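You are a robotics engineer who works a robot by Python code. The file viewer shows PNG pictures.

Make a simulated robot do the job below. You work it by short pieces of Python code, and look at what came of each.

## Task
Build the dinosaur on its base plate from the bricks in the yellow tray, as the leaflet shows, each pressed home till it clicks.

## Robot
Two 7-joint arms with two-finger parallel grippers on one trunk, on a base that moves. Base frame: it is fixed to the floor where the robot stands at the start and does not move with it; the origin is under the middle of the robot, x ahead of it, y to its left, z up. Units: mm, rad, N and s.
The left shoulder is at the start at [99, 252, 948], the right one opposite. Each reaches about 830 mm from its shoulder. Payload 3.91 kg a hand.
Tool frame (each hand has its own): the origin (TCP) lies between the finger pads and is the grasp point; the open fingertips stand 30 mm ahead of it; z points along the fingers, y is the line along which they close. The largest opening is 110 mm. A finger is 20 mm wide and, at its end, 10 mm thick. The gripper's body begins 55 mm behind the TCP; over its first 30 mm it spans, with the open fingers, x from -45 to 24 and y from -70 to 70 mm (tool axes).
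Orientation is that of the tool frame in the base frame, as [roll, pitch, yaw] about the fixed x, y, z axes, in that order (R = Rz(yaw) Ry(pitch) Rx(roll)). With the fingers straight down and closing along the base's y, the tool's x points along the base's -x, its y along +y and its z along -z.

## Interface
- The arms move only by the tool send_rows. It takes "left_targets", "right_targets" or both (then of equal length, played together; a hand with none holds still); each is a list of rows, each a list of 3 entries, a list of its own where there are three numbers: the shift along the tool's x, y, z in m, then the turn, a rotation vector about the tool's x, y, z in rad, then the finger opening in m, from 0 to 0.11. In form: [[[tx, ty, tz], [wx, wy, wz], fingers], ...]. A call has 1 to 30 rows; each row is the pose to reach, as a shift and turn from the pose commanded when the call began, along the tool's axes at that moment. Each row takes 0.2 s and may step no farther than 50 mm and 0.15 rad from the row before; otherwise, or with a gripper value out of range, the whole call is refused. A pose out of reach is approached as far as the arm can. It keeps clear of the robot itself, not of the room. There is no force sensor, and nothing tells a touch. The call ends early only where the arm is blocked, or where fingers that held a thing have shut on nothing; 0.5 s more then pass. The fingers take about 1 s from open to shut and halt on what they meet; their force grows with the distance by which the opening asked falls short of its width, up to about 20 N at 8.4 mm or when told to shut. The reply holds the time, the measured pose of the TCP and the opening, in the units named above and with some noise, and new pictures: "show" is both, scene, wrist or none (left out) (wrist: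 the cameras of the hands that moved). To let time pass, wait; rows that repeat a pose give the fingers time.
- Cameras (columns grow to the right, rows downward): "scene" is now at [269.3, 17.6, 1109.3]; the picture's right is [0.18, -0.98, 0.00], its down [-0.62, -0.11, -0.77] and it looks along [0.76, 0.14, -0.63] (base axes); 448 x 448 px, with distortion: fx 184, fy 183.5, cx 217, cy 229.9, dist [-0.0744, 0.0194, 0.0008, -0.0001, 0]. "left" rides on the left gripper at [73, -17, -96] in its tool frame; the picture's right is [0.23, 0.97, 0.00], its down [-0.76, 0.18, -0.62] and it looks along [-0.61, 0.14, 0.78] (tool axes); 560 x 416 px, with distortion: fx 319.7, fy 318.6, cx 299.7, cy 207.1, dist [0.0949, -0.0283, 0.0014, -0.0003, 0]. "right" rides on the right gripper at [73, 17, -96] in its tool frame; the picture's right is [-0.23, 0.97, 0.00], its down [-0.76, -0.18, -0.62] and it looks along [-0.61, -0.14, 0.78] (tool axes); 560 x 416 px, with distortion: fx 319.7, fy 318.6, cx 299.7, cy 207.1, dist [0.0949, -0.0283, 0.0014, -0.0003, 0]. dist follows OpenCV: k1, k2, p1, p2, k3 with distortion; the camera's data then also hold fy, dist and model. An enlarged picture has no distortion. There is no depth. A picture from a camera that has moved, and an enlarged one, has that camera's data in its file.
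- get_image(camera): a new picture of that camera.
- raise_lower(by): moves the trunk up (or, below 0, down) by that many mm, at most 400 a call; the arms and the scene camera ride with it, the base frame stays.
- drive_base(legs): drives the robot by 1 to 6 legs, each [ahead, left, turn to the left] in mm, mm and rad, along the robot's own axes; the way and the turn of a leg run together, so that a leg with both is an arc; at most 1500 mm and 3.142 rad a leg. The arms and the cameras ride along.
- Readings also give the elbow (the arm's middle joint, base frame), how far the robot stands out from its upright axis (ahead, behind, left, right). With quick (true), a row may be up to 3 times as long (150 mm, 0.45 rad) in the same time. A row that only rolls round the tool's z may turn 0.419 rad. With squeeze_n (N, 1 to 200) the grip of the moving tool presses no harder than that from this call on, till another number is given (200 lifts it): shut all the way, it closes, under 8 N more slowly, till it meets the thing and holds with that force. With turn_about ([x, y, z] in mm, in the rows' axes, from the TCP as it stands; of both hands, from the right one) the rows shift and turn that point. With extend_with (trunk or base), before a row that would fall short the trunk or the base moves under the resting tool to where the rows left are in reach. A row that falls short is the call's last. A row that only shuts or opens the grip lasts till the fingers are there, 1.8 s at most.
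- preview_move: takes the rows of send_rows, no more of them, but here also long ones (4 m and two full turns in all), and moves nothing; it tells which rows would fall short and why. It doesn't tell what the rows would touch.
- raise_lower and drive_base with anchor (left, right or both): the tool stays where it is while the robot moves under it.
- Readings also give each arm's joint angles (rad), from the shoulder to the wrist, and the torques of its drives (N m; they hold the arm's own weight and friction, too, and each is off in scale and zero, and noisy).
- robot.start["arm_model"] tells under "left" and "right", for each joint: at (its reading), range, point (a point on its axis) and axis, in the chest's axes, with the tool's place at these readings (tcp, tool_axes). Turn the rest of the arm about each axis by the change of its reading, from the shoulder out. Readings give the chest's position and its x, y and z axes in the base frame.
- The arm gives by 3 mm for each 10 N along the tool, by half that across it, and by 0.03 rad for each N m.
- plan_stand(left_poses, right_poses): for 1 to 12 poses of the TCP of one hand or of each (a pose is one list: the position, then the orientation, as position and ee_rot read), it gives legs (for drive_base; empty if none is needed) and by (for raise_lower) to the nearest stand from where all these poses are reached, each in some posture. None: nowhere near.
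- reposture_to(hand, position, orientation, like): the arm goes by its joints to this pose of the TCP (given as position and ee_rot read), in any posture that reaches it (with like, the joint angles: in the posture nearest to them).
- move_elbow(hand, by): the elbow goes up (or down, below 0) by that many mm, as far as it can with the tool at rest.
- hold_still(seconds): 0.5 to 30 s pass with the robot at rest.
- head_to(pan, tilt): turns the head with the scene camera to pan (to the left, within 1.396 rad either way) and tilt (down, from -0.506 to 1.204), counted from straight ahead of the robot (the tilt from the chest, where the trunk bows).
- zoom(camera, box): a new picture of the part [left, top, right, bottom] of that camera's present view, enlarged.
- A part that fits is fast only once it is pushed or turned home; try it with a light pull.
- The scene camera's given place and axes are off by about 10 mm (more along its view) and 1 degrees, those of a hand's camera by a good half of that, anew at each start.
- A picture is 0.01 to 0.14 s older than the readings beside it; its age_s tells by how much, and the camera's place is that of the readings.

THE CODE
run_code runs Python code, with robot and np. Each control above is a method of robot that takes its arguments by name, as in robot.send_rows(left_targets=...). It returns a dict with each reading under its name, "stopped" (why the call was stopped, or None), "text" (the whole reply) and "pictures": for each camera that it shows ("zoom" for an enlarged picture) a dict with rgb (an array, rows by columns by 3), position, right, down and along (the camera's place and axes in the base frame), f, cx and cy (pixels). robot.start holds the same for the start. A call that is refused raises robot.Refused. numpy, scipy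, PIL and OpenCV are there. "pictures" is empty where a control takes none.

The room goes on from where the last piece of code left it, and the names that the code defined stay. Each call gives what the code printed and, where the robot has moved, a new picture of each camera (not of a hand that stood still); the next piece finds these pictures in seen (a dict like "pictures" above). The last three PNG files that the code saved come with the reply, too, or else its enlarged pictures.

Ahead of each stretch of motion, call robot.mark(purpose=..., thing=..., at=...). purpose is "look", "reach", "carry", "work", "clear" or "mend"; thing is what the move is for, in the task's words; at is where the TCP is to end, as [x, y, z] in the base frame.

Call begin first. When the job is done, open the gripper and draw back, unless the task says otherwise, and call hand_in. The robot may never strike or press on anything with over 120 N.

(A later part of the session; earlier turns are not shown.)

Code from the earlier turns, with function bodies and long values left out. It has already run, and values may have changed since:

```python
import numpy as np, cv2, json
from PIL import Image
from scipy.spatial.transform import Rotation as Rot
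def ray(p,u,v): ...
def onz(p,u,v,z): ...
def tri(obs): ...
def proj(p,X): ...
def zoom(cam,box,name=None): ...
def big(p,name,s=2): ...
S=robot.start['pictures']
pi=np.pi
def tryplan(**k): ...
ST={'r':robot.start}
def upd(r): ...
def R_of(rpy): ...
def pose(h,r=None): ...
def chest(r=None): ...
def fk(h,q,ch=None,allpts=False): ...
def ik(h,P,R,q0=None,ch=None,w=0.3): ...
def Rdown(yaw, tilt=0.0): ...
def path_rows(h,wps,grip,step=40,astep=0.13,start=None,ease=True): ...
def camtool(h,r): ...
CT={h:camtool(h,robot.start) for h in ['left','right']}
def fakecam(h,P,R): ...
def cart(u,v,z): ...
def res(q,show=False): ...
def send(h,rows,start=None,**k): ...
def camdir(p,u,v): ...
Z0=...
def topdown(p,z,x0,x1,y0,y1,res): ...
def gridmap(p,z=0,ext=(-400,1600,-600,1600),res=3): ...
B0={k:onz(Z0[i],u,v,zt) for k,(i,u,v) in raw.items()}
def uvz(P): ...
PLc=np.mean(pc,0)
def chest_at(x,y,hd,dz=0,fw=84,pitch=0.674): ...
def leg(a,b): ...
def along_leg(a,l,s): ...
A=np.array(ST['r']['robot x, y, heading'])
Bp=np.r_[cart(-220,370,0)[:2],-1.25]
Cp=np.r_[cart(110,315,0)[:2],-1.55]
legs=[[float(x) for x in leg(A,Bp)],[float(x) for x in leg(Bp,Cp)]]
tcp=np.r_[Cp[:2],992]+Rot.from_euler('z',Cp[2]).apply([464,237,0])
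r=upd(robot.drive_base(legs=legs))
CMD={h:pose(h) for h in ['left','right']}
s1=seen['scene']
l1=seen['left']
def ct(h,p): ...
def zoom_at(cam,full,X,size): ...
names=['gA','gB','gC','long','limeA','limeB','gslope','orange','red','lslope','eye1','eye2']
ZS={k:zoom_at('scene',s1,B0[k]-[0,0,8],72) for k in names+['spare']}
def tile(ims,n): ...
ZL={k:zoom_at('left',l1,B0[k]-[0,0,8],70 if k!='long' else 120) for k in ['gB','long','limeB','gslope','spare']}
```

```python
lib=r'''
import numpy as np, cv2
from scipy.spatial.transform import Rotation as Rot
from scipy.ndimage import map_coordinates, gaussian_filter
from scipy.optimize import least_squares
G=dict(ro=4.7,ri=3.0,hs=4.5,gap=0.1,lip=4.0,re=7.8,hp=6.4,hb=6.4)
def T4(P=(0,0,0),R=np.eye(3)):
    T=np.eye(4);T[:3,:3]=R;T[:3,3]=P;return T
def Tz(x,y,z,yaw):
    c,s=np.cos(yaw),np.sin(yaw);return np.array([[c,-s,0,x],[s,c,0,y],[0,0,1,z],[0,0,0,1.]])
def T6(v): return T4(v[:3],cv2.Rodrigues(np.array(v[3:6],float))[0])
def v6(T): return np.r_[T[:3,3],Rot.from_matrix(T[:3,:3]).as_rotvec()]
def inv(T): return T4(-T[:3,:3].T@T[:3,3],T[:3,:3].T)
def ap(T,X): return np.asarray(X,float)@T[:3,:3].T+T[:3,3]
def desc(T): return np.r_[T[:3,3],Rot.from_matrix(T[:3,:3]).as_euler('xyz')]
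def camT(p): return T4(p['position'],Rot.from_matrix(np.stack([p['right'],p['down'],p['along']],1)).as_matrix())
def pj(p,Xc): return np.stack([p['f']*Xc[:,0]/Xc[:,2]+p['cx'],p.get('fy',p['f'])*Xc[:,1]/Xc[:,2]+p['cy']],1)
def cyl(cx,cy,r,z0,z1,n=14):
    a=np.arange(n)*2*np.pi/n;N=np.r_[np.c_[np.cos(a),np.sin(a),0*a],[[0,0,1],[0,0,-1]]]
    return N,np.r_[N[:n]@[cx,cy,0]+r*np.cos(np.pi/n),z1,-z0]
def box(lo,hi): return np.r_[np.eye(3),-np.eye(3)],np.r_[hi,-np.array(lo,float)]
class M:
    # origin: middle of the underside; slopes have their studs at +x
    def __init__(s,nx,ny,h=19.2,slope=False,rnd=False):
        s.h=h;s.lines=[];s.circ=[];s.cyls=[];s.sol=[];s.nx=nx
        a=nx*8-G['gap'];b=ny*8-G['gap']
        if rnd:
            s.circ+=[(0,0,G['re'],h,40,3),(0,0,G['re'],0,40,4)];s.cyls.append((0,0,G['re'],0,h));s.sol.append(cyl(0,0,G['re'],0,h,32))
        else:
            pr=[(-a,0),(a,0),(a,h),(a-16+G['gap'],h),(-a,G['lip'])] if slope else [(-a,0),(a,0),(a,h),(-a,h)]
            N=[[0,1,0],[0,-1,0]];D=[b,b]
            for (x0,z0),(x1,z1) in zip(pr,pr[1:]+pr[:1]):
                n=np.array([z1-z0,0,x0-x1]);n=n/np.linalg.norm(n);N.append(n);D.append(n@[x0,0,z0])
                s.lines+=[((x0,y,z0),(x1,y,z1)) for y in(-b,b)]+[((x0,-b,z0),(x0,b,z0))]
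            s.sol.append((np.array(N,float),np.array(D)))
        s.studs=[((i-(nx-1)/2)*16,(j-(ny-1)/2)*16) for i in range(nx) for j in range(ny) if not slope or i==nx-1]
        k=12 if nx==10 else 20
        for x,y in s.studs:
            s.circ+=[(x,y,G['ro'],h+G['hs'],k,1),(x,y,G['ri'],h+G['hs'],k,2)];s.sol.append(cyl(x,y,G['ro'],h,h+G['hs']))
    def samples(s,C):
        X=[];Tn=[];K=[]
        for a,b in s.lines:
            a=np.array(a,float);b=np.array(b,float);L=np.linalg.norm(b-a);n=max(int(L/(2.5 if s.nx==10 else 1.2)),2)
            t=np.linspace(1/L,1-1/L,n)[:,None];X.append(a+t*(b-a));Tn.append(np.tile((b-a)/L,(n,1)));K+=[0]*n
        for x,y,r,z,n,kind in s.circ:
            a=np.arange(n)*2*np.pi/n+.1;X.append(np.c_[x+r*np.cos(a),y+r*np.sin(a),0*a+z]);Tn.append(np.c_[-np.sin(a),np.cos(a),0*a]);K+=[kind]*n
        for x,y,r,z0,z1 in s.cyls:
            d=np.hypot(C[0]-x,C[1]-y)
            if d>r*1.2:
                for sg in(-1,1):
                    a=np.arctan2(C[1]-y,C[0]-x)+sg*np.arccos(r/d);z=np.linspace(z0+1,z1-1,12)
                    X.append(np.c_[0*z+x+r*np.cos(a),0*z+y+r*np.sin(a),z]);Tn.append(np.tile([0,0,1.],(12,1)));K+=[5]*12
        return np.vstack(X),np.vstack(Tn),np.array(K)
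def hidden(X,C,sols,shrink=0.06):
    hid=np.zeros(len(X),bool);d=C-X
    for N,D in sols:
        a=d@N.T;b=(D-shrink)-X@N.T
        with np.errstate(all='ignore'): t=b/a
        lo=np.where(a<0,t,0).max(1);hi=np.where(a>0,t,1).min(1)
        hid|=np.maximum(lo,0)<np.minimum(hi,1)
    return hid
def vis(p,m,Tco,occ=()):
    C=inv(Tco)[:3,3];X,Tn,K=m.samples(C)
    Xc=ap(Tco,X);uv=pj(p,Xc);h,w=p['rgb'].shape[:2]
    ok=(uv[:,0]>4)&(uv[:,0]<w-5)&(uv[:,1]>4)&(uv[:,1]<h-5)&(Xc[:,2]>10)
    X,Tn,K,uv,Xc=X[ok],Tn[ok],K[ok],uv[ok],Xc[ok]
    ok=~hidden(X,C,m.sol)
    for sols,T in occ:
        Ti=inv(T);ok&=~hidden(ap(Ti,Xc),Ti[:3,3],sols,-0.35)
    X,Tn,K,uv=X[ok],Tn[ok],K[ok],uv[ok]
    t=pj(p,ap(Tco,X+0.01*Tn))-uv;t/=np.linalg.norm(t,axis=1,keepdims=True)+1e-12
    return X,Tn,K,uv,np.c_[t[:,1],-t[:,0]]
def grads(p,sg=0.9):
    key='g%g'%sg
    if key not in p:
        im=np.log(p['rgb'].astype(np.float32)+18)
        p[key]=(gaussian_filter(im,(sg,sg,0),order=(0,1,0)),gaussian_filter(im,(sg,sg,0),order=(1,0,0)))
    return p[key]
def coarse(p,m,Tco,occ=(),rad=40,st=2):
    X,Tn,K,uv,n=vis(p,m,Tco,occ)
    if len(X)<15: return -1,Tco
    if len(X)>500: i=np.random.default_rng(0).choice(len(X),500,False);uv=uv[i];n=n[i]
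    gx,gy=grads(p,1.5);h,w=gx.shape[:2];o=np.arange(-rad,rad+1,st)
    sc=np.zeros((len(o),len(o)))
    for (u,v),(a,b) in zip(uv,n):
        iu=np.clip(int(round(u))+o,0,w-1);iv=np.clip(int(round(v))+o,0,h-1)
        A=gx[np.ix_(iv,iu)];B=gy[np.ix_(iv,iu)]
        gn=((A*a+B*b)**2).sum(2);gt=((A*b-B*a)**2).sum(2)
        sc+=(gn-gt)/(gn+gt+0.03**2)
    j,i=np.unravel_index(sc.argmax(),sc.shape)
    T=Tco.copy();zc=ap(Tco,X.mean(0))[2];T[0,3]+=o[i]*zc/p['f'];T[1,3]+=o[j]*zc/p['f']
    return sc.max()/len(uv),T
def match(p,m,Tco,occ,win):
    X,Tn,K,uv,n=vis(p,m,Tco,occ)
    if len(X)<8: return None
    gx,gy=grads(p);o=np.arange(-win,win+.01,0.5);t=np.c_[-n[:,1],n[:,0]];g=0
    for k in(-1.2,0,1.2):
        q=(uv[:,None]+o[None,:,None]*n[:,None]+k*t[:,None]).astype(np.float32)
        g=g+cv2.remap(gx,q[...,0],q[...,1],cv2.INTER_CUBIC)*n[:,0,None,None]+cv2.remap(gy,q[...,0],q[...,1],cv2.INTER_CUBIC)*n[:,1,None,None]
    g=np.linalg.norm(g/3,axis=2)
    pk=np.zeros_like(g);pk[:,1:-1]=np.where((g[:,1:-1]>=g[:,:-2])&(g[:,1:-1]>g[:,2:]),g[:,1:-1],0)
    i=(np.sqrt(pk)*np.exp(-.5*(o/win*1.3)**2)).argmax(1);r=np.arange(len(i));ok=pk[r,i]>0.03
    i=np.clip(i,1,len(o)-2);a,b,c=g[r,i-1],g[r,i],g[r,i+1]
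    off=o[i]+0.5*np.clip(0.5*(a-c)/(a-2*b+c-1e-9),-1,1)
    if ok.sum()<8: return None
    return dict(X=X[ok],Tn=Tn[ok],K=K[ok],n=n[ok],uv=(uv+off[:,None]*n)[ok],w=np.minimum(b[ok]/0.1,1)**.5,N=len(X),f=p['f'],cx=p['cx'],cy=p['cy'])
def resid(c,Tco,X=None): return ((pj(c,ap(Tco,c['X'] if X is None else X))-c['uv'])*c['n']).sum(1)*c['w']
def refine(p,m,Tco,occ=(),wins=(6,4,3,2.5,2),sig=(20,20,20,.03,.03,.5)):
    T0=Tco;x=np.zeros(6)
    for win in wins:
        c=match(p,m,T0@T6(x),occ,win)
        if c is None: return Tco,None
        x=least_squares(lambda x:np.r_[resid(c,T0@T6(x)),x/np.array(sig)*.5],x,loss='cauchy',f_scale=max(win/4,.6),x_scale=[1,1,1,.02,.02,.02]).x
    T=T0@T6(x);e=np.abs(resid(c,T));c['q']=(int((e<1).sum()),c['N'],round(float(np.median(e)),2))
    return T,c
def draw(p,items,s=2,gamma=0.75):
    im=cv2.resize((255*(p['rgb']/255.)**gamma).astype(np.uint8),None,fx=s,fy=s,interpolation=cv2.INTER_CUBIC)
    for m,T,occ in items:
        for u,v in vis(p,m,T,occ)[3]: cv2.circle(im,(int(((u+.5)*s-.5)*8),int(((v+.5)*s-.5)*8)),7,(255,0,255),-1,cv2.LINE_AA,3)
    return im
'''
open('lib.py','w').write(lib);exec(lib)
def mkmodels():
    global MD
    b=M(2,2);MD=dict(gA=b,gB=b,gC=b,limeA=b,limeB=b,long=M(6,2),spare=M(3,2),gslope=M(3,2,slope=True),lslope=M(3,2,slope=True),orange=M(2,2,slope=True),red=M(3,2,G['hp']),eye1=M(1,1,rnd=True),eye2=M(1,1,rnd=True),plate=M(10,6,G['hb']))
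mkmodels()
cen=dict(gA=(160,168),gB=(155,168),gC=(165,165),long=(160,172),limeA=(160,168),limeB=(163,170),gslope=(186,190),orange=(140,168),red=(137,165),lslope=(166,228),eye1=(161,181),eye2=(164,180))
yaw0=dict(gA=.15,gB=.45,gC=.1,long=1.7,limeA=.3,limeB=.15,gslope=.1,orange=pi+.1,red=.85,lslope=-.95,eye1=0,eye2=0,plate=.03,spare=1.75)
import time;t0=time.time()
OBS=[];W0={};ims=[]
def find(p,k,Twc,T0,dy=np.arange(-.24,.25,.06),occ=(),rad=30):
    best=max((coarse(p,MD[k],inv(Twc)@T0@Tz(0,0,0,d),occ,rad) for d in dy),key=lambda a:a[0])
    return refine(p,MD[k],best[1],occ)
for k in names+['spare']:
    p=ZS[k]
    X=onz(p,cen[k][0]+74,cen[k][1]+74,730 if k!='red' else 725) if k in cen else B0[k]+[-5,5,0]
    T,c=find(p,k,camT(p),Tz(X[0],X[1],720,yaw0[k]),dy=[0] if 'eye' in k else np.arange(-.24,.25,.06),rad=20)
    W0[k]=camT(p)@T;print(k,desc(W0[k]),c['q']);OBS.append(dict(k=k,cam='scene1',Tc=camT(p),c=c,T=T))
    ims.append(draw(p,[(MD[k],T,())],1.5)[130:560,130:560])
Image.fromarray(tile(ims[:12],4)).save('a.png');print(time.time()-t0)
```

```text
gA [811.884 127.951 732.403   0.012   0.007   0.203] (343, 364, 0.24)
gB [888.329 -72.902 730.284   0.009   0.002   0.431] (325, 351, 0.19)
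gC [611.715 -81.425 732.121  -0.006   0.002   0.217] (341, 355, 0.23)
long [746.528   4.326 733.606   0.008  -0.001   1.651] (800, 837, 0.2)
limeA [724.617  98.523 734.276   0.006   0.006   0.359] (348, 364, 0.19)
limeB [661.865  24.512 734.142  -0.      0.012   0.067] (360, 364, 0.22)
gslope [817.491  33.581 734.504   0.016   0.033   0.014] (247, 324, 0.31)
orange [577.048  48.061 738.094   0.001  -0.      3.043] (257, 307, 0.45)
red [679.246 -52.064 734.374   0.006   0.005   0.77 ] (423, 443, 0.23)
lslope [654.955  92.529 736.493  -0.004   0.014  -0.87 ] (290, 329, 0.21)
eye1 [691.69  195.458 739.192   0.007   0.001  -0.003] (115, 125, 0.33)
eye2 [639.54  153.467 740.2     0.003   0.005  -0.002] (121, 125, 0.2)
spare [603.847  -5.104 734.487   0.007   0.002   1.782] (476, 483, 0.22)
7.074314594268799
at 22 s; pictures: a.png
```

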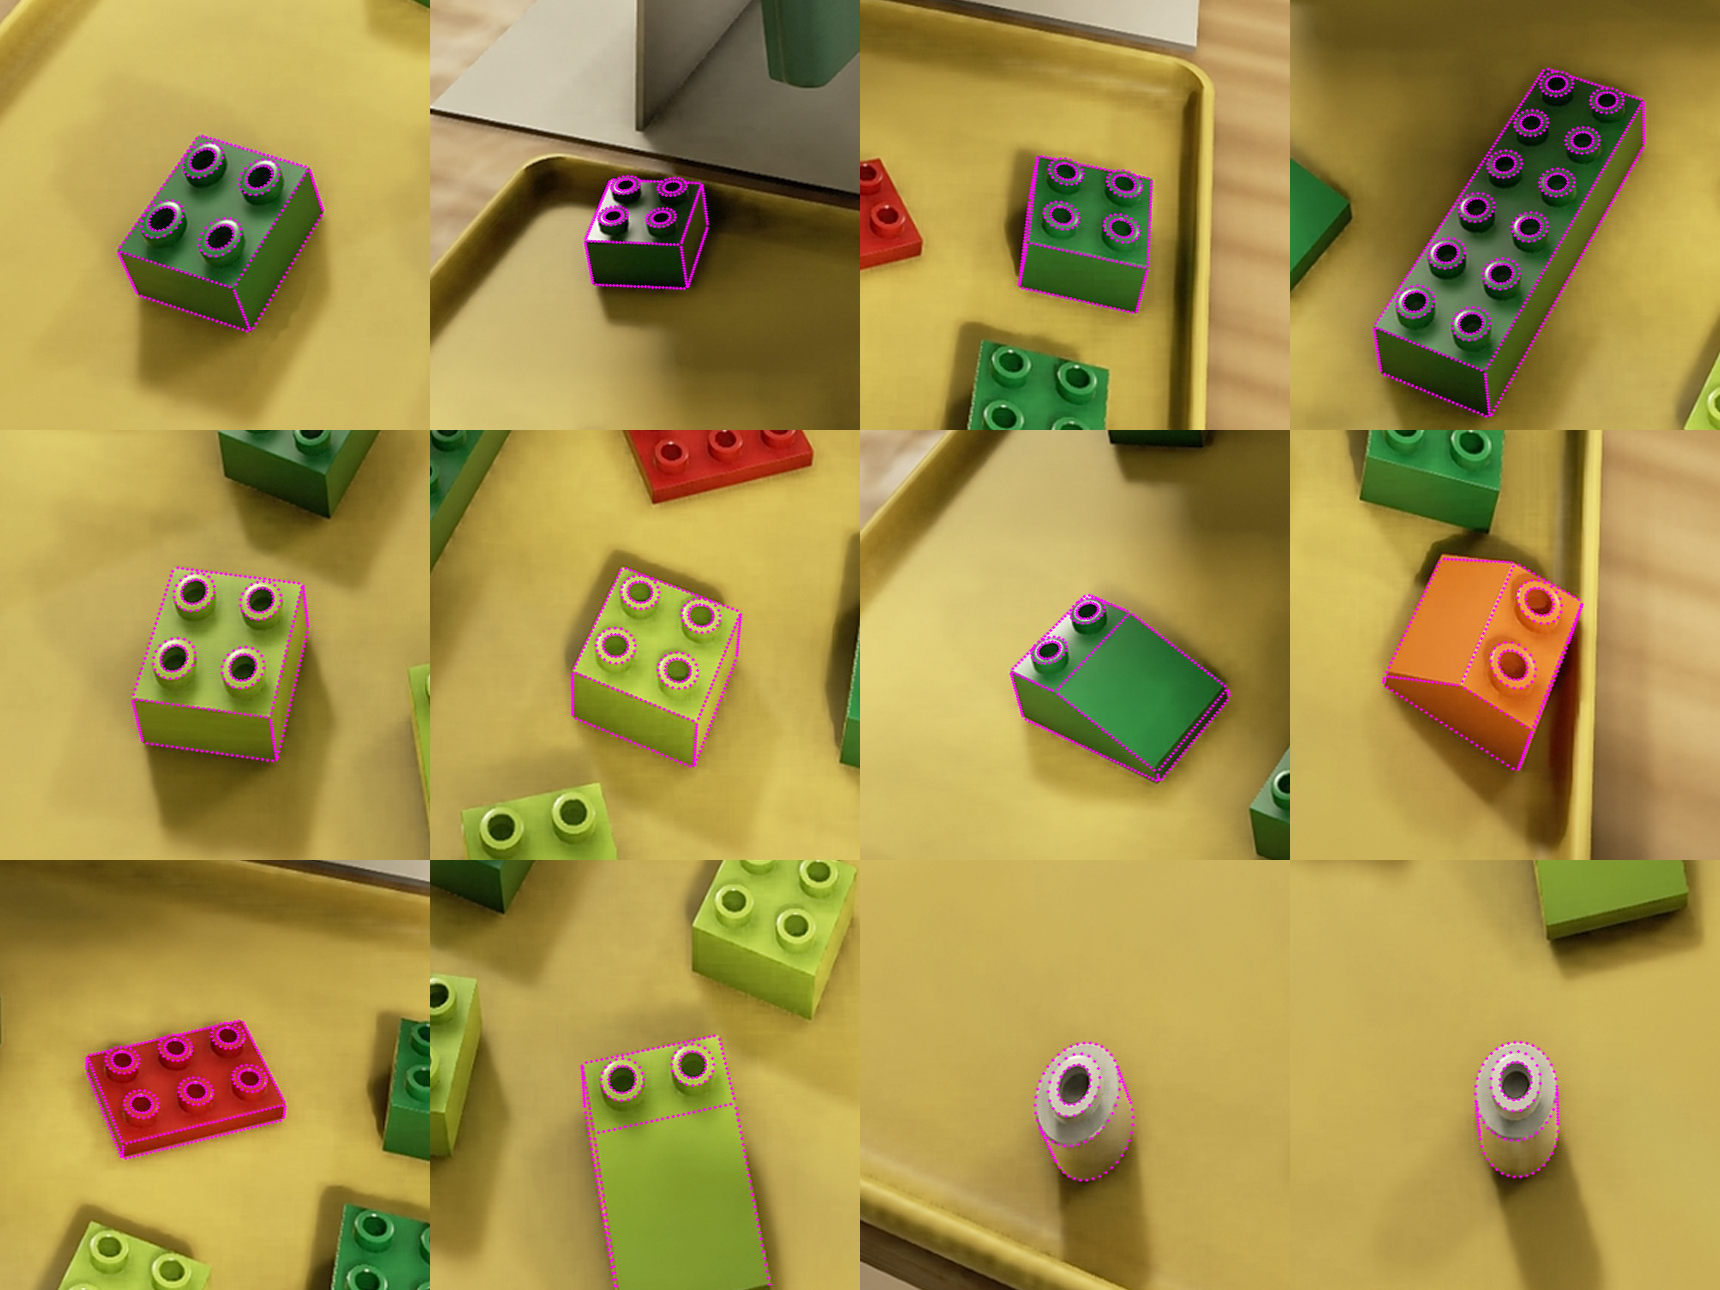

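```python
for lip in (3.2,4,5,6.4,7.5):
    G['lip']=lip;mkmodels();o=[]
    for k in ('gslope','lslope','orange'):
        p=ZS[k];T,c=refine(p,MD[k],inv(camT(p))@W0[k],sig=(20,20,20,.005,.005,.5));o.append(c['q'])
    print(lip,o)
G['lip']=6.4;mkmodels()
p=ZS['plate']
obj=np.array([(72,40,10.9),(72,-40,10.9),(-72,-40,10.9),(-72,40,10.9)],float)
img=np.array([(128,467),(404,314),(742,449),(478,637)],float)/2-.25
K=np.array([[p['f'],0,p['cx']],[0,p['f'],p['cy']],[0,0,1]])
ok,rv,tv=cv2.solvePnP(obj,img,K,None)
T,c=refine(p,MD['plate'],T6(np.r_[tv.ravel(),rv.ravel()]),wins=(2,2,1.5));W0['plate']=camT(p)@T;print(desc(W0['plate']),c['q'])
ims=[draw(p,[(MD['plate'],T,())],2)]
Image.fromarray(ims[0]).save('b.png')
OBS=[]
for k in W0:
    p=ZS[k];T,c=refine(p,MD[k],inv(camT(p))@W0[k],wins=(3,2,2) if k!='plate' else (1.5,));W0[k]=camT(p)@T;OBS.append(dict(k=k,cam='scene1',Tc=camT(p),c=c,T=T,p=p))
ims=[]
for k,p in ZL.items():
    T,c=find(p,k,camT(p),W0[k],dy=[0],rad=60 if k!='plate' else 20);print(k,desc(camT(p)@T),c['q'])
    OBS.append(dict(k=k,cam='left',Tc=camT(p),c=c,T=T,p=p));ims.append(draw(p,[(MD[k],T,())],1))
Image.fromarray(tile(ims,3)).save('a.png')
for k,i in dict(gA=0,gslope=1,gB=1,limeA=0,long=1,lslope=0,limeB=3,red=3,gC=3,spare=3).items():
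    p=Z0[i];T,c=find(p,k,camT(p),W0[k],dy=[0],rad=40);print(k,desc(camT(p)@T),c['q'])
    OBS.append(dict(k=k,cam='scene0',Tc=camT(p),c=c,T=T,p=p))
```

```text
3.2 [(244, 323, 0.33), (281, 327, 0.24), (250, 306, 0.5)]
4 [(248, 325, 0.3), (289, 329, 0.21), (255, 307, 0.45)]
5 [(266, 326, 0.3), (293, 331, 0.28), (259, 306, 0.45)]
6.4 [(296, 328, 0.19), (296, 331, 0.25), (283, 307, 0.31)]
7.5 [(287, 333, 0.24), (301, 333, 0.23), (267, 306, 0.34)]
[1111.731   34.999  726.224    0.008    0.008    0.027] (1616, 1727, 0.38)
gB [894.933 -75.086 738.714  -0.003   0.004   0.428] (332, 362, 0.24)
long [754.035   1.664 742.442  -0.     -0.006   1.658] (738, 754, 0.23)
limeB [669.07   21.293 741.815   0.007   0.008   0.069] (318, 364, 0.41)
gslope [825.704  29.939 740.597   0.011   0.02    0.008] (288, 331, 0.26)
spare [610.909  -8.589 741.323   0.01   -0.008   1.785] (405, 483, 0.41)
plate [1102.69    32.202  735.612    0.008    0.007    0.028] (589, 803, 0.36)
gA [814.333 120.533 727.869  -0.002   0.004   0.201] (291, 313, 0.24)
gslope [819.652  24.326 730.123  -0.004   0.019   0.009] (246, 265, 0.23)
gB [890.35  -81.108 729.072   0.003   0.011   0.428] (301, 341, 0.22)
limeA [725.701  90.404 730.272   0.001   0.007   0.362] (328, 350, 0.24)
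long [744.558  -4.444 733.254   0.009   0.013   1.648] (742, 801, 0.35)
lslope [654.227  83.443 732.794  -0.012   0.01   -0.871] (286, 325, 0.19)
limeB [662.062  16.119 732.088  -0.008   0.006   0.071] (332, 351, 0.25)
red [681.058 -61.994 731.431   0.002   0.002   0.78 ] (413, 436, 0.23)
gC [611.998 -88.646 733.144  -0.006   0.005   0.213] (342, 355, 0.19)
spare [602.857 -13.362 734.123   0.006   0.003   1.781] (454, 470, 0.28)
at 22 s; pictures: b.png, a.png
```

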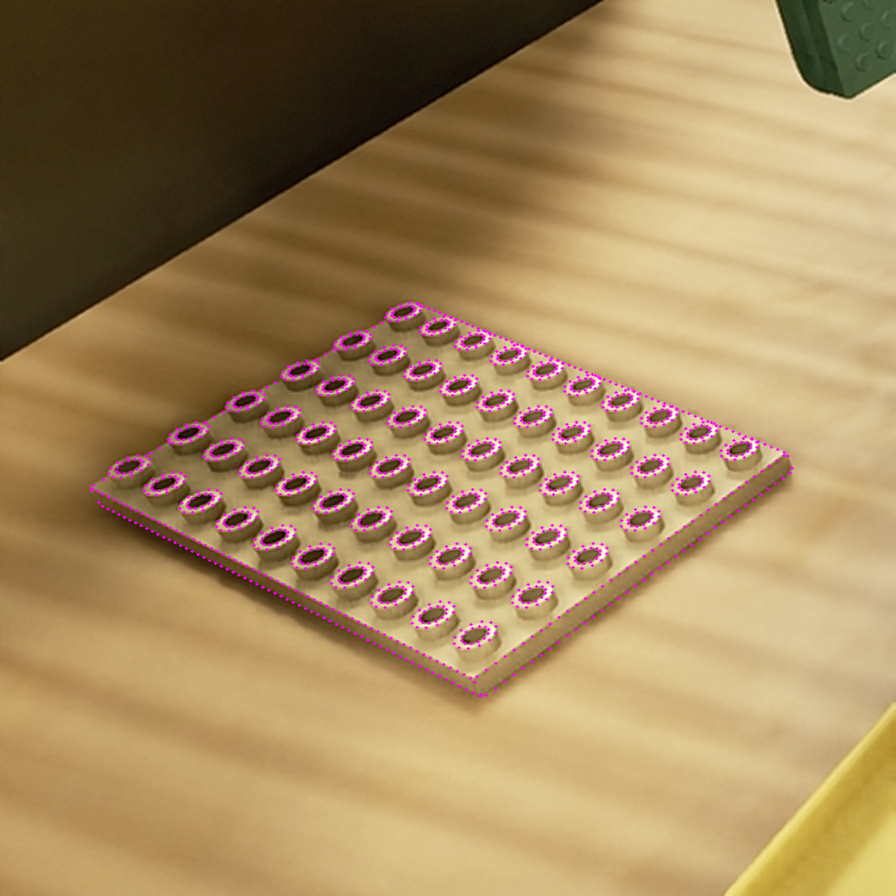

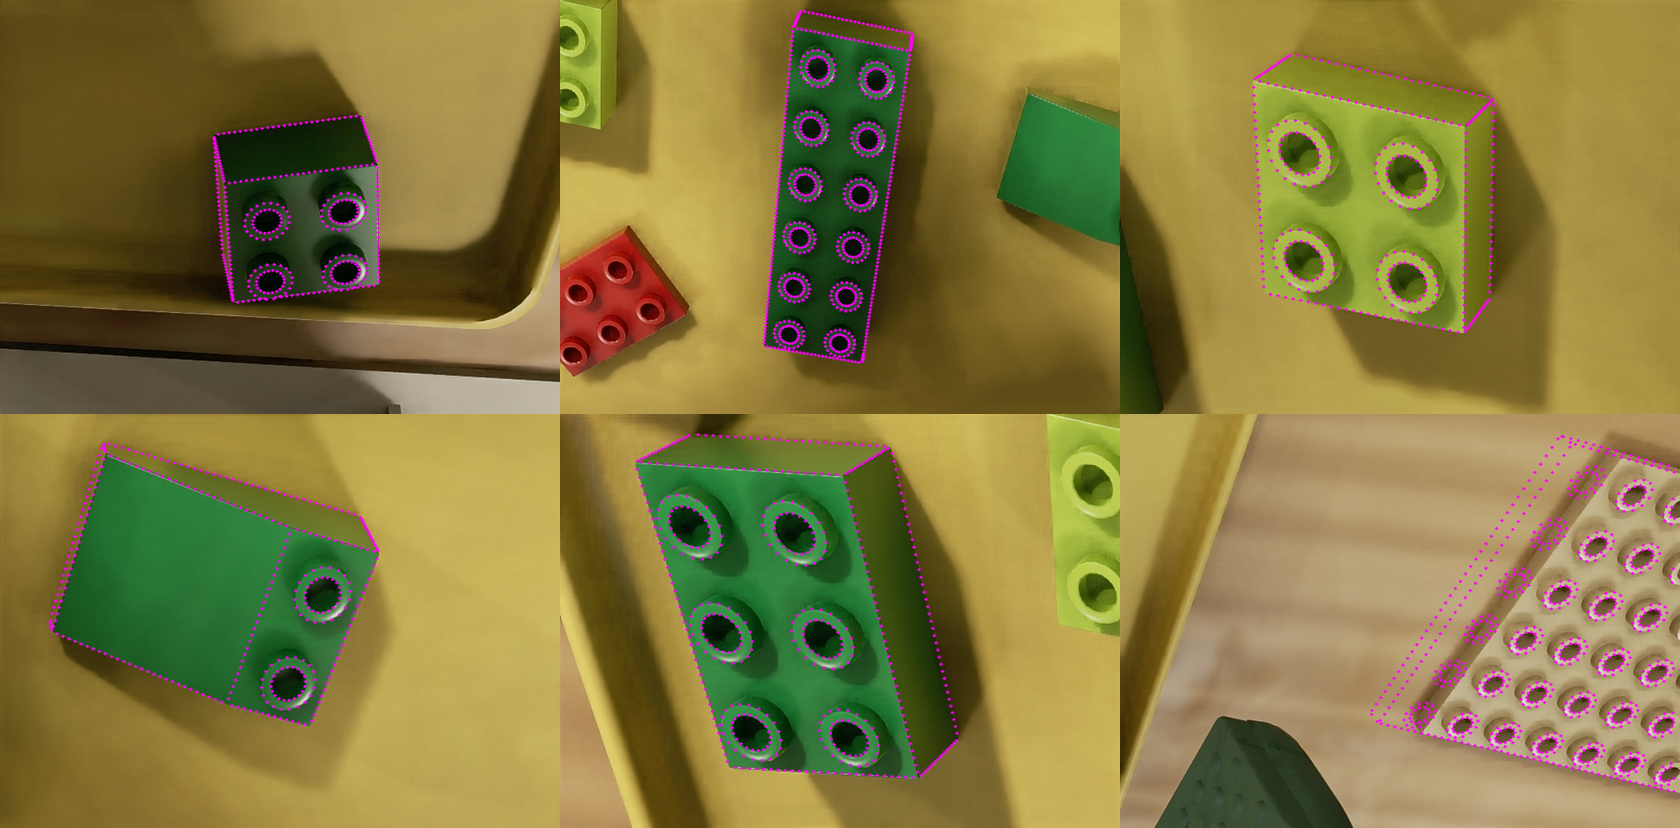

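```python
for o in OBS:
    if o['k']=='plate' and o['cam']=='left':
        o['T'],o['c']=refine(o['p'],MD['plate'],o['T']@Tz(16,0,0,0),wins=(3,2,2));print(desc(o['Tc']@o['T']),o['c']['q'])
def undist(p,s=2):
    K=np.array([[p['f'],0,p['cx']],[0,p['fy'],p['cy']],[0,0,1.]]);K2=np.array([[p['f']*s,0,p['cx']*s],[0,p['f']*s,p['cy']*s],[0,0,1.]]);h,w=p['rgb'].shape[:2]
    m1,m2=cv2.initUndistortRectifyMap(K,np.array(p['dist']),None,K2,(w*s,h*s),cv2.CV_32FC1)
    q={k:p[k] for k in('position','right','down','along')};q.update(rgb=cv2.remap(p['rgb'],m1,m2,cv2.INTER_CUBIC),f=K2[0,0],cx=K2[0,2],cy=K2[1,2]);return q
p=undist(S['left'])
for k in('spare','orange','eye2'):
    T,c=find(p,k,camT(p),Tz(3,0,6,0)@W0[k],dy=[0],rad=24);print(k,desc(camT(p)@T),c['q']);OBS.append(dict(k=k,cam='left',Tc=camT(p),c=c,T=T,p=p))
def bundle(obs,scale=True,verbose=True):
    ks=sorted({o.get('id',o['k']) for o in obs})
    x0=np.r_[CAL['scene'],CAL['left'],CAL['s'],CAL['zt'],CAL['zp']]
    for k in ks:
        o=[o for o in obs if o.get('id',o['k'])==k][0];d=desc(o['Tc']@o['T']);x0=np.r_[x0,d[0],d[1],d[5]]
    def Wk(x,k):
        i=15+3*ks.index(k);return Tz(x[i],x[i+1],x[14] if k.startswith('plate') else x[13],x[i+2])
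    def one(x,o):
        D=T6(x[6:12] if o['cam']=='left' else x[:6]);k=o.get('id',o['k']);Wm=Wk(x,k)
        if 'eye' in k: Wm=Tz(*Wm[:3,3],desc(o['Tc']@o['T'])[5])
        return resid(o['c'],inv(o['Tc']@D)@Wm,o['c']['X']*x[12])
    def f(x):
        return np.concatenate([one(x,o) for o in obs]+[x[:3]/10*3,x[3:6]/.017*3,x[6:9]/5*3,x[9:12]/.01*3,[(x[12]-1)/(0.05 if scale else 1e-5)]])
    x=least_squares(f,x0,x_scale='jac').x
    for it in range(3):
        e=f(x);w=1/np.sqrt(1+(e/0.7)**2);w[-13:]=1
        x=least_squares(lambda x:f(x)*w,x,x_scale='jac').x
    if verbose:
        print('scene',x[:6],'left',x[6:9],x[9:12]*1000,'scale',x[12],'ztray',x[13],'zplate',x[14])
        print([(o['k'],o['cam'],round(float(np.median(np.abs(one(x,o)))),2)) for o in obs])
    return x,{k:Wk(x,k) for k in ks}
CAL=dict(scene=np.zeros(6),left=np.zeros(6),s=1.,zt=735,zp=730)
x,WW=bundle(OBS);x,WW=bundle(OBS,False)
for k in WW: print(k,desc(WW[k]))
# geometry residuals by kind, mm
for kind in (0,1,2):
    v=[]
    for o in OBS:
        if o['cam']=='left' and o['c']['f']>1000:
            c=o['c'];e=-resid(c,o['T'])/c['w']*o['T'][2,3]/c['f'];v.append(round(float(np.median(e[c['K']==kind])),2))
    print(kind,v)
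```

```text
[1119.105   32.462  735.017    0.006    0.008    0.027] (590, 640, 0.38)
spare [610.412 -11.832 735.633   0.012   0.024   1.777] (325, 476, 0.5)
orange [581.62   42.053 739.391   0.026  -0.003   3.055] (230, 307, 0.38)
eye2 [631.519 151.839 756.322  -0.022  -0.051   0.32 ] (106, 125, 0.23)
scene [ 2.787 -2.976  1.627  0.012 -0.01  -0.001] left [-5.396 -3.999  0.273] [-9.685  5.248 -2.029] scale 0.9953650593651376 ztray 741.1321499901641 zplate 736.6408908883411
[('gA', 'scene1', 0.34), ('gB', 'scene1', 0.36), ('gC', 'scene1', 0.31), ('long', 'scene1', 0.23), ('limeA', 'scene1', 0.24), ('limeB', 'scene1', 0.25), ('gslope', 'scene1', 0.33), ('orange', 'scene1', 0.28), ('red', 'scene1', 0.31), ('lslope', 'scene1', 0.28), ('eye1', 'scene1', 0.4), ('eye2', 'scene1', 0.35), ('spare', 'scene1', 0.31), ('plate', 'scene1', 0.38), ('gB', 'left', 0.38), ('long', 'left', 0.4), ('limeB', 'left', 0.43), ('gslope', 'left', 0.38), ('spare', 'left', 0.52), ('plate', 'left', 0.41), ('gA', 'scene0', 0.33), ('gslope', 'scene0', 0.3), ('gB', 'scene0', 0.33), ('limeA', 'scene0', 0.29), ('long', 'scene0', 0.36), ('lslope', 'scene0', 0.27), ('limeB', 'scene0', 0.28), ('red', 'scene0', 0.31), ('gC', 'scene0', 0.26), ('spare', 'scene0', 0.28), ('spare', 'left', 0.69), ('orange', 'left', 0.52), ('eye2', 'left', 0.91)]
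scene [ 1.756  1.338  3.943  0.012 -0.008  0.001] left [-4.341 -6.838  4.411] [-9.147  4.08   0.107] scale 0.9999994795988655 ztray 734.5329403130127 zplate 730.002273877807
[('gA', 'scene1', 0.35), ('gB', 'scene1', 0.37), ('gC', 'scene1', 0.32), ('long', 'scene1', 0.23), ('limeA', 'scene1', 0.25), ('limeB', 'scene1', 0.25), ('gslope', 'scene1', 0.34), ('orange', 'scene1', 0.29), ('red', 'scene1', 0.3), ('lslope', 'scene1', 0.28), ('eye1', 'scene1', 0.4), ('eye2', 'scene1', 0.35), ('spare', 'scene1', 0.3), ('plate', 'scene1', 0.38), ('gB', 'left', 0.37), ('long', 'left', 0.39), ('limeB', 'left', 0.43), ('gslope', 'left', 0.37), ('spare', 'left', 0.55), ('plate', 'left', 0.4), ('gA', 'scene0', 0.34), ('gslope', 'scene0', 0.3), ('gB', 'scene0', 0.33), ('limeA', 'scene0', 0.3), ('long', 'scene0', 0.37), ('lslope', 'scene0', 0.3), ('limeB', 'scene0', 0.28), ('red', 'scene0', 0.32), ('gC', 'scene0', 0.28), ('spare', 'scene0', 0.29), ('spare', 'left', 0.64), ('orange', 'left', 0.58), ('eye2', 'left', 1.04)]
eye1 [696.324 189.686 734.533   0.      0.     -0.903]
eye2 [644.177 146.836 734.533   0.      0.      2.964]
gA [814.762 123.896 734.533   0.      0.      0.207]
gB [892.011 -75.334 734.533   0.      0.      0.433]
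gC [616.777 -84.606 734.533   0.      0.      0.218]
gslope [823.093  28.761 734.533   0.      0.      0.013]
limeA [728.642  93.776 734.533   0.      0.      0.365]
limeB [666.464  19.722 734.533   0.      0.      0.073]
long [751.237  -0.181 734.533   0.      0.      1.659]
lslope [659.628  86.706 734.533   0.      0.     -0.866]
orange [581.622  41.155 734.533   0.      0.      3.051]
plate [1116.68    31.989  730.002    0.       0.       0.032]
red [684.596 -57.549 734.533   0.      0.      0.778]
spare [608.69  -10.047 734.533   0.      0.      1.786]
0 [0.02, 0.03, 0.03, 0.01, 0.0, -0.1]
1 [0.03, 0.07, 0.03, 0.06, 0.08, 0.12]
2 [0.02, 0.06, 0.08, 0.02, 0.07, 0.12]
at 22 s; pictures: none, as the robot has not moved
```

```python
CAL.update(scene=x[:6],left=x[6:12],zt=x[13],zp=x[14])
F1=zoom('left',[115,90,215,164]);F2=zoom('left',[390,150,490,224]);F3=zoom('scene',[105,165,175,235]);F4=zoom('scene',[160,175,230,245])
def corr(p,cam): return camT(p)@T6(CAL[cam])
CTn=T4((CT['left'][0]+ct('left',l1)[0])/2,Rot.from_matrix(CT['left'][1]).as_matrix()@Rot.from_rotvec(ct('left',l1)[1]/2).as_matrix());print(CTn)
Tt=camT(F1)@inv(CTn)
def show_pts(p,cam,pts,s=2):
    im=draw(p,[],s)
    for u,v in pj(p,ap(inv(corr(p,cam)),pts)): cv2.drawMarker(im,(int((u+.5)*s),int((v+.5)*s)),(255,0,0),0,8)
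    return im
pts=ap(Tt,[(xx,yy,zz) for xx in(-10,0,10) for yy in(-55,55) for zz in(30,20,0)])
Image.fromarray(np.hstack([show_pts(F1,'left',pts,1.5),show_pts(F2,'left',pts,1.5)])).save('a.png')
Image.fromarray(np.hstack([show_pts(F3,'scene',pts),show_pts(F4,'scene',pts)])).save('b.png')
```

```text
[[  0.228  -0.762  -0.606  72.349]
 [  0.974   0.178   0.143 -16.832]
 [ -0.001  -0.623   0.783 -95.389]
 [  0.      0.      0.      1.   ]]
at 22 s; pictures: a.png, b.png
```

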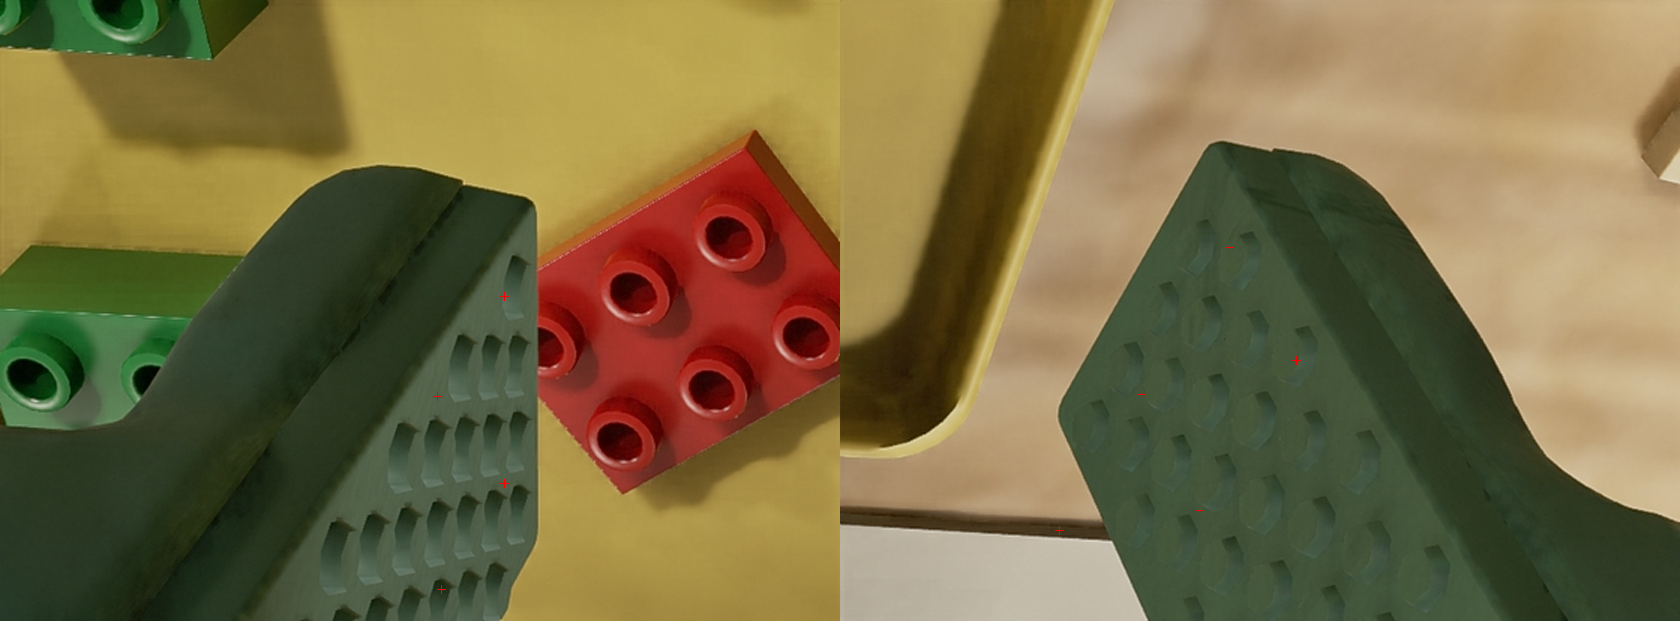

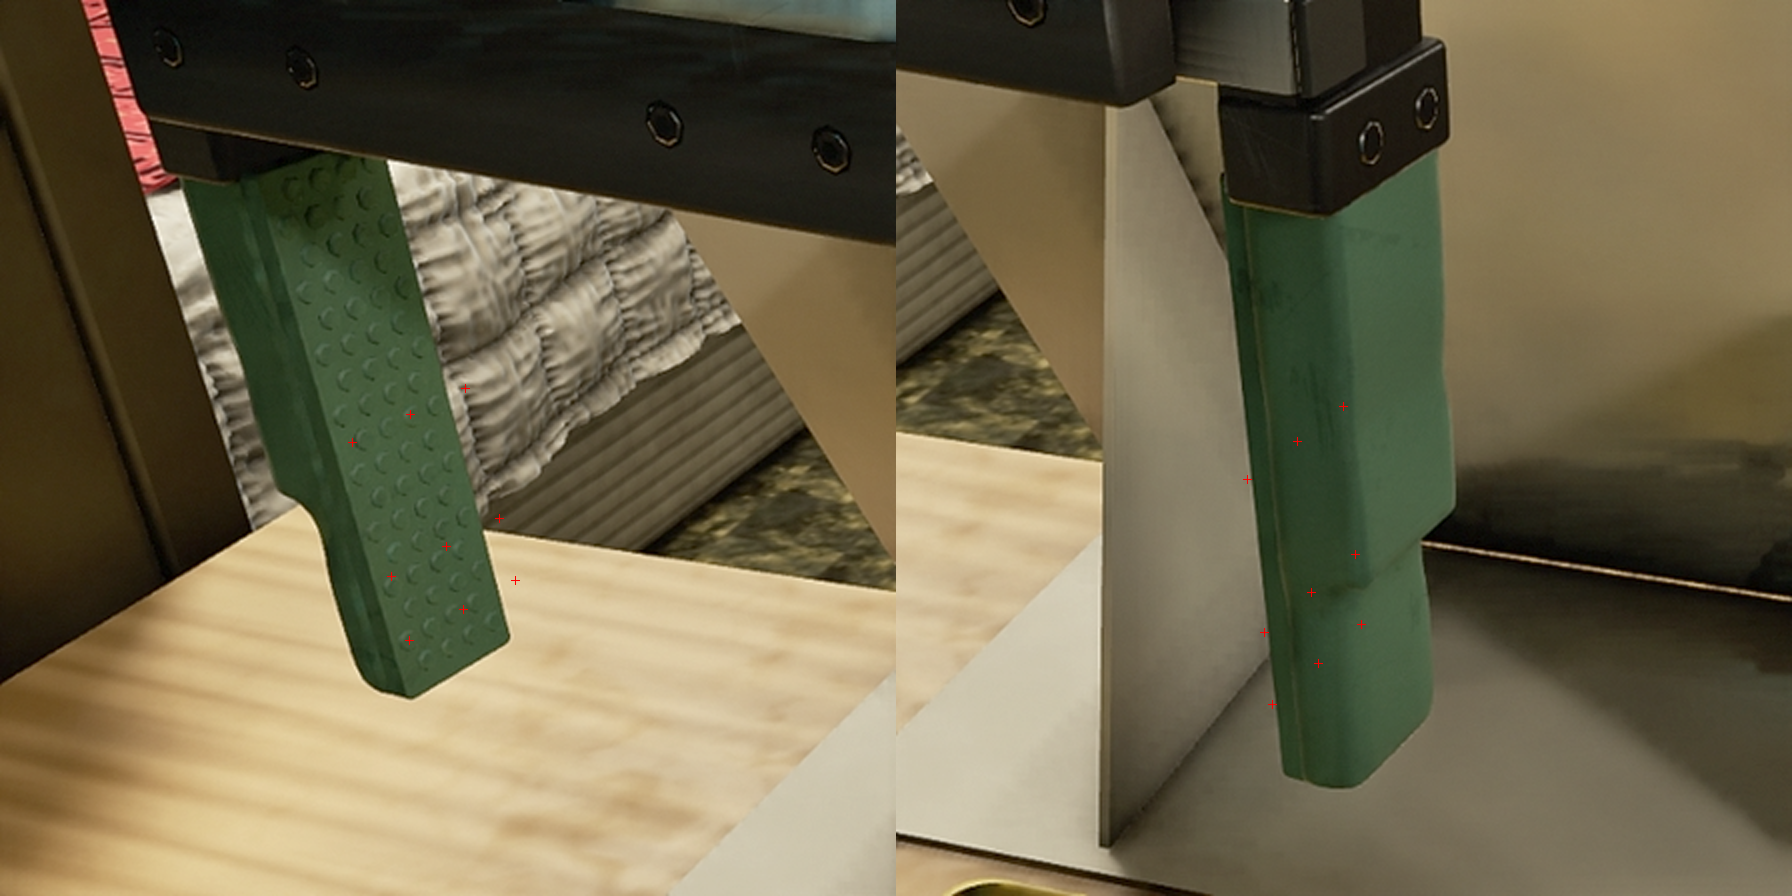

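```python
CTn[:3,3]=[72.8,-17,-95.8]
Tt=camT(F1)@inv(CTn)
PT=[]
for p,cam,s_,pp in [(F1,'left',1.5,[((10,-55,30),(537,200)),((-10,-55,30),(538,540))]),(F2,'left',1.5,[((10,55,30),(373,140)),((-10,55,30),(216,415))]),(F3,'scene',2,[((10,55,30),(410,700)),((-10,55,30),(511,641))]),(F4,'scene',2,[((10,-55,30),(386,777))])]:
    for X,uv in pp: PT.append((p,cam,camT(p),ap(Tt,[X]),np.array(uv)/s_-.5))
def ptres(x): return np.concatenate([(pj(p,ap(inv(Tc@T6(x[6:12] if cam=='left' else x[:6])),X))[0]-uv) for p,cam,Tc,X,uv in PT])
def bundle(obs,scale=True,verbose=True):
    ks=sorted({o.get('id',o['k']) for o in obs})
    x0=np.r_[CAL['scene'],CAL['left'],CAL['s'],CAL['zt'],CAL['zp']]
    for k in ks:
        o=[o for o in obs if o.get('id',o['k'])==k][0];d=desc(o['Tc']@o['T']);x0=np.r_[x0,d[0],d[1],d[5]]
    for o in obs:o['yaw']=desc(o['Tc']@o['T'])[5]
    def Wk(x,k):
        i=15+3*ks.index(k);return Tz(x[i],x[i+1],x[14] if k.startswith('plate') else x[13],x[i+2])
    def one(x,o):
        D=T6(x[6:12] if o['cam']=='left' else x[:6]);k=o.get('id',o['k']);Wm=Wk(x,k)
        if 'eye' in k: Wm=Tz(*Wm[:3,3],o['yaw'])
        return resid(o['c'],inv(o['Tc']@D)@Wm,o['c']['X']*x[12])
    def f(x):
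        return np.concatenate([one(x,o) for o in obs]+[ptres(x)*4,x[:3]/10*3,x[3:6]/.017*3,x[6:9]/5*3,x[9:12]/.01*3,[(x[12]-1)/(0.05 if scale else 1e-5)]])
    x=least_squares(f,x0,x_scale='jac').x
    for it in range(3):
        e=f(x);w=1/np.sqrt(1+(e/0.7)**2);w[-13-2*len(PT):]=1
        x=least_squares(lambda x:f(x)*w,x,x_scale='jac').x
    if verbose:
        print('scene',x[:6],'left',x[6:9],x[9:12]*1000,'scale',x[12],'ztray',x[13],'zplate',x[14]);print('tips px',ptres(x))
        print([(o['k'],o['cam'][0],round(float(np.median(np.abs(one(x,o)))),2)) for o in obs if o['cam']=='left'])
    return x,{k:Wk(x,k) for k in ks}
x,WW=bundle(OBS);x,WW=bundle(OBS,False)
CAL.update(scene=x[:6],left=x[6:12],zt=x[13],zp=x[14])
for k in WW: print(k,desc(WW[k]))
print('--- reach')
def chk(P,yaw):
    qs=np.array(ST['r']['left_joint angles']);P0,R0=CMD['left'];y0=-1.53
    for s_ in np.linspace(0,1,5)[1:]: qs,e=ik('left',P0+s_*(np.array(P)-P0),Rdown(y0+s_*(yaw-y0)),qs)
    return qs,round(e,1)
for k,yaws in dict(gA=[.207,-1.364],gB=[.433,-1.138],gC=[.218,-1.353],long=[-1.483],limeA=[.365],limeB=[.073],gslope=[-3.13,0.013],orange=[-.09],red=[.778,-2.36],lslope=[-.866],eye1=[-1.45],eye2=[-1.5]).items():
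    for y in yaws: print(k,y,chk(WW[k][:3,3]+[0,0,36],y))
for dx,dz,y in[(-48,42,.03),(16,42,.03),(24,100,.03),(24,100,-3.1),(-48,170,.03),(-40,190,-1.54)]: print('place',dx,dz,y,chk(WW['plate'][:3,3]+[dx,0,dz],y))
```

```text
scene [-1.345 -7.245  3.358  0.01   0.003  0.004] left [-3.415 -0.968  1.417] [-11.66   -5.056   4.189] scale 0.9895349624961864 ztray 744.8018767874763 zplate 739.6338892379338
tips px [ 0.865 -4.129  1.267  6.514  0.528 -4.544 -3.534  2.946 -1.222  0.37   0.417 -1.454 -2.882 -0.875]
[('gB', 'l', 0.48), ('long', 'l', 0.36), ('limeB', 'l', 0.59), ('gslope', 'l', 0.4), ('spare', 'l', 0.66), ('plate', 'l', 0.45), ('spare', 'l', 1.25), ('orange', 'l', 0.91), ('eye2', 'l', 0.99)]
scene [-0.95  -7.635  2.637  0.008  0.001  0.005] left [-3.909 -0.687  1.473] [-9.63  -2.138  5.984] scale 0.9999923873001768 ztray 742.7123620298847 zplate 736.7359170358645
tips px [ 0.919 -3.691  1.007  7.452  0.233 -5.482 -3.621  2.266 -0.105  0.04   1.304 -1.875 -2.646 -1.862]
[('gB', 'l', 0.57), ('long', 'l', 0.29), ('limeB', 'l', 0.67), ('gslope', 'l', 0.61), ('spare', 'l', 0.89), ('plate', 'l', 0.45), ('spare', 'l', 1.32), ('orange', 'l', 0.62), ('eye2', 'l', 0.92)]
eye1 [698.654 187.358 742.712   0.      0.     -2.563]
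eye2 [646.149 145.131 742.712   0.      0.      2.336]
gA [815.793 120.59  742.712   0.      0.      0.197]
gB [890.303 -78.197 742.712   0.      0.      0.426]
gC [616.597 -85.228 742.712   0.      0.      0.206]
gslope [822.755  25.752 742.712   0.      0.      0.005]
limeA [729.761  91.374 742.712   0.      0.      0.355]
limeB [666.996  18.101 742.712   0.      0.      0.063]
long [751.13   -2.423 742.712   0.      0.      1.651]
lslope [660.936  84.962 742.712   0.      0.     -0.875]
orange [582.585  40.403 742.712   0.      0.      3.039]
plate [1116.058   25.985  736.736    0.       0.       0.022]
red [684.411 -58.846 742.712   0.      0.      0.77 ]
spare [609.238 -11.019 742.712   0.      0.      1.776]
--- reach
gA 0.207 (array([ 2.043,  1.174, -1.272,  2.348, -1.547,  1.706, -0.244]), np.float64(0.0))
gA -1.364 (array([ 1.953,  1.161, -1.17 ,  2.348, -1.56 ,  1.746, -1.814]), np.float64(0.0))
gB 0.433 (array([ 2.191,  0.889, -1.432,  1.484, -1.613,  1.666, -0.591]), np.float64(0.0))
gB -1.138 (array([ 2.146,  0.884, -1.363,  1.484, -1.645,  1.697, -2.163]), np.float64(0.0))
gC 0.218 (array([ 2.296,  0.318, -1.591,  1.39 , -1.521,  1.576, -0.325]), np.float64(0.0))
gC -1.353 (array([ 2.224,  0.316, -1.481,  1.389, -1.605,  1.65 , -1.896]), np.float64(0.0))
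long -1.483 (array([ 2.196,  0.793, -1.45 ,  1.889, -1.576,  1.664, -2.004]), np.float64(0.0))
limeA 0.365 (array([ 2.321,  0.874, -1.591,  2.243, -1.507,  1.571,  0.119]), np.float64(0.0))
limeB 0.073 (array([ 2.321,  0.605, -1.605,  1.918, -1.508,  1.559, -0.229]), np.float64(0.0))
gslope -3.13 (array([ 2.967,  0.632, -2.566,  2.329, -1.779,  0.902, -3.002]), np.float64(126.6))
gslope 0.013 (array([ 2.081,  1.006, -1.308,  1.994, -1.599,  1.72 , -0.628]), np.float64(0.0))
orange -0.09 (array([ 2.309,  0.381, -1.585,  1.88 , -1.51 ,  1.562, -0.206]), np.float64(0.0))
red 0.778 (array([ 2.389,  0.529, -1.717,  1.605, -1.448,  1.495,  0.225]), np.float64(0.0))
red -2.36 (array([ 2.213,  0.532, -1.47 ,  1.605, -1.594,  1.658, -2.905]), np.float64(0.0))
lslope -0.866 (array([ 2.221,  0.645, -1.481,  2.161, -1.543,  1.645, -0.964]), np.float64(0.0))
eye1 -1.45 (array([ 1.779,  0.685, -1.009,  2.513, -1.568,  2.007, -1.334]), np.float64(8.3))
eye2 -1.5 (array([ 2.218,  0.613, -1.473,  2.345, -1.527,  1.645, -1.382]), np.float64(0.0))
place -48 42 0.03 (array([ 2.069,  1.344, -1.3  ,  1.585, -1.609,  1.672, -1.351]), np.float64(0.0))
place 16 42 0.03 (array([ 2.148,  1.346, -1.388,  1.374, -1.61 ,  1.654, -1.56 ]), np.float64(0.0))
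place 24 100 0.03 (array([ 2.279,  1.319, -1.371,  1.313, -1.623,  1.799, -1.595]), np.float64(0.0))
place 24 100 -3.1 (array([ 2.964,  1.091, -2.566,  2.227, -2.042,  1.332, -3.002]), np.float64(317.7))
place -48 170 0.03 (array([ 2.48 ,  1.271, -1.425,  1.478, -1.533,  1.947, -1.365]), np.float64(0.0))
place -40 190 -1.54 (array([ 2.556,  1.25 , -1.467,  1.422, -1.53 ,  1.982, -2.969]), np.float64(0.0))
at 22 s; pictures: none, as the robot has not moved
```

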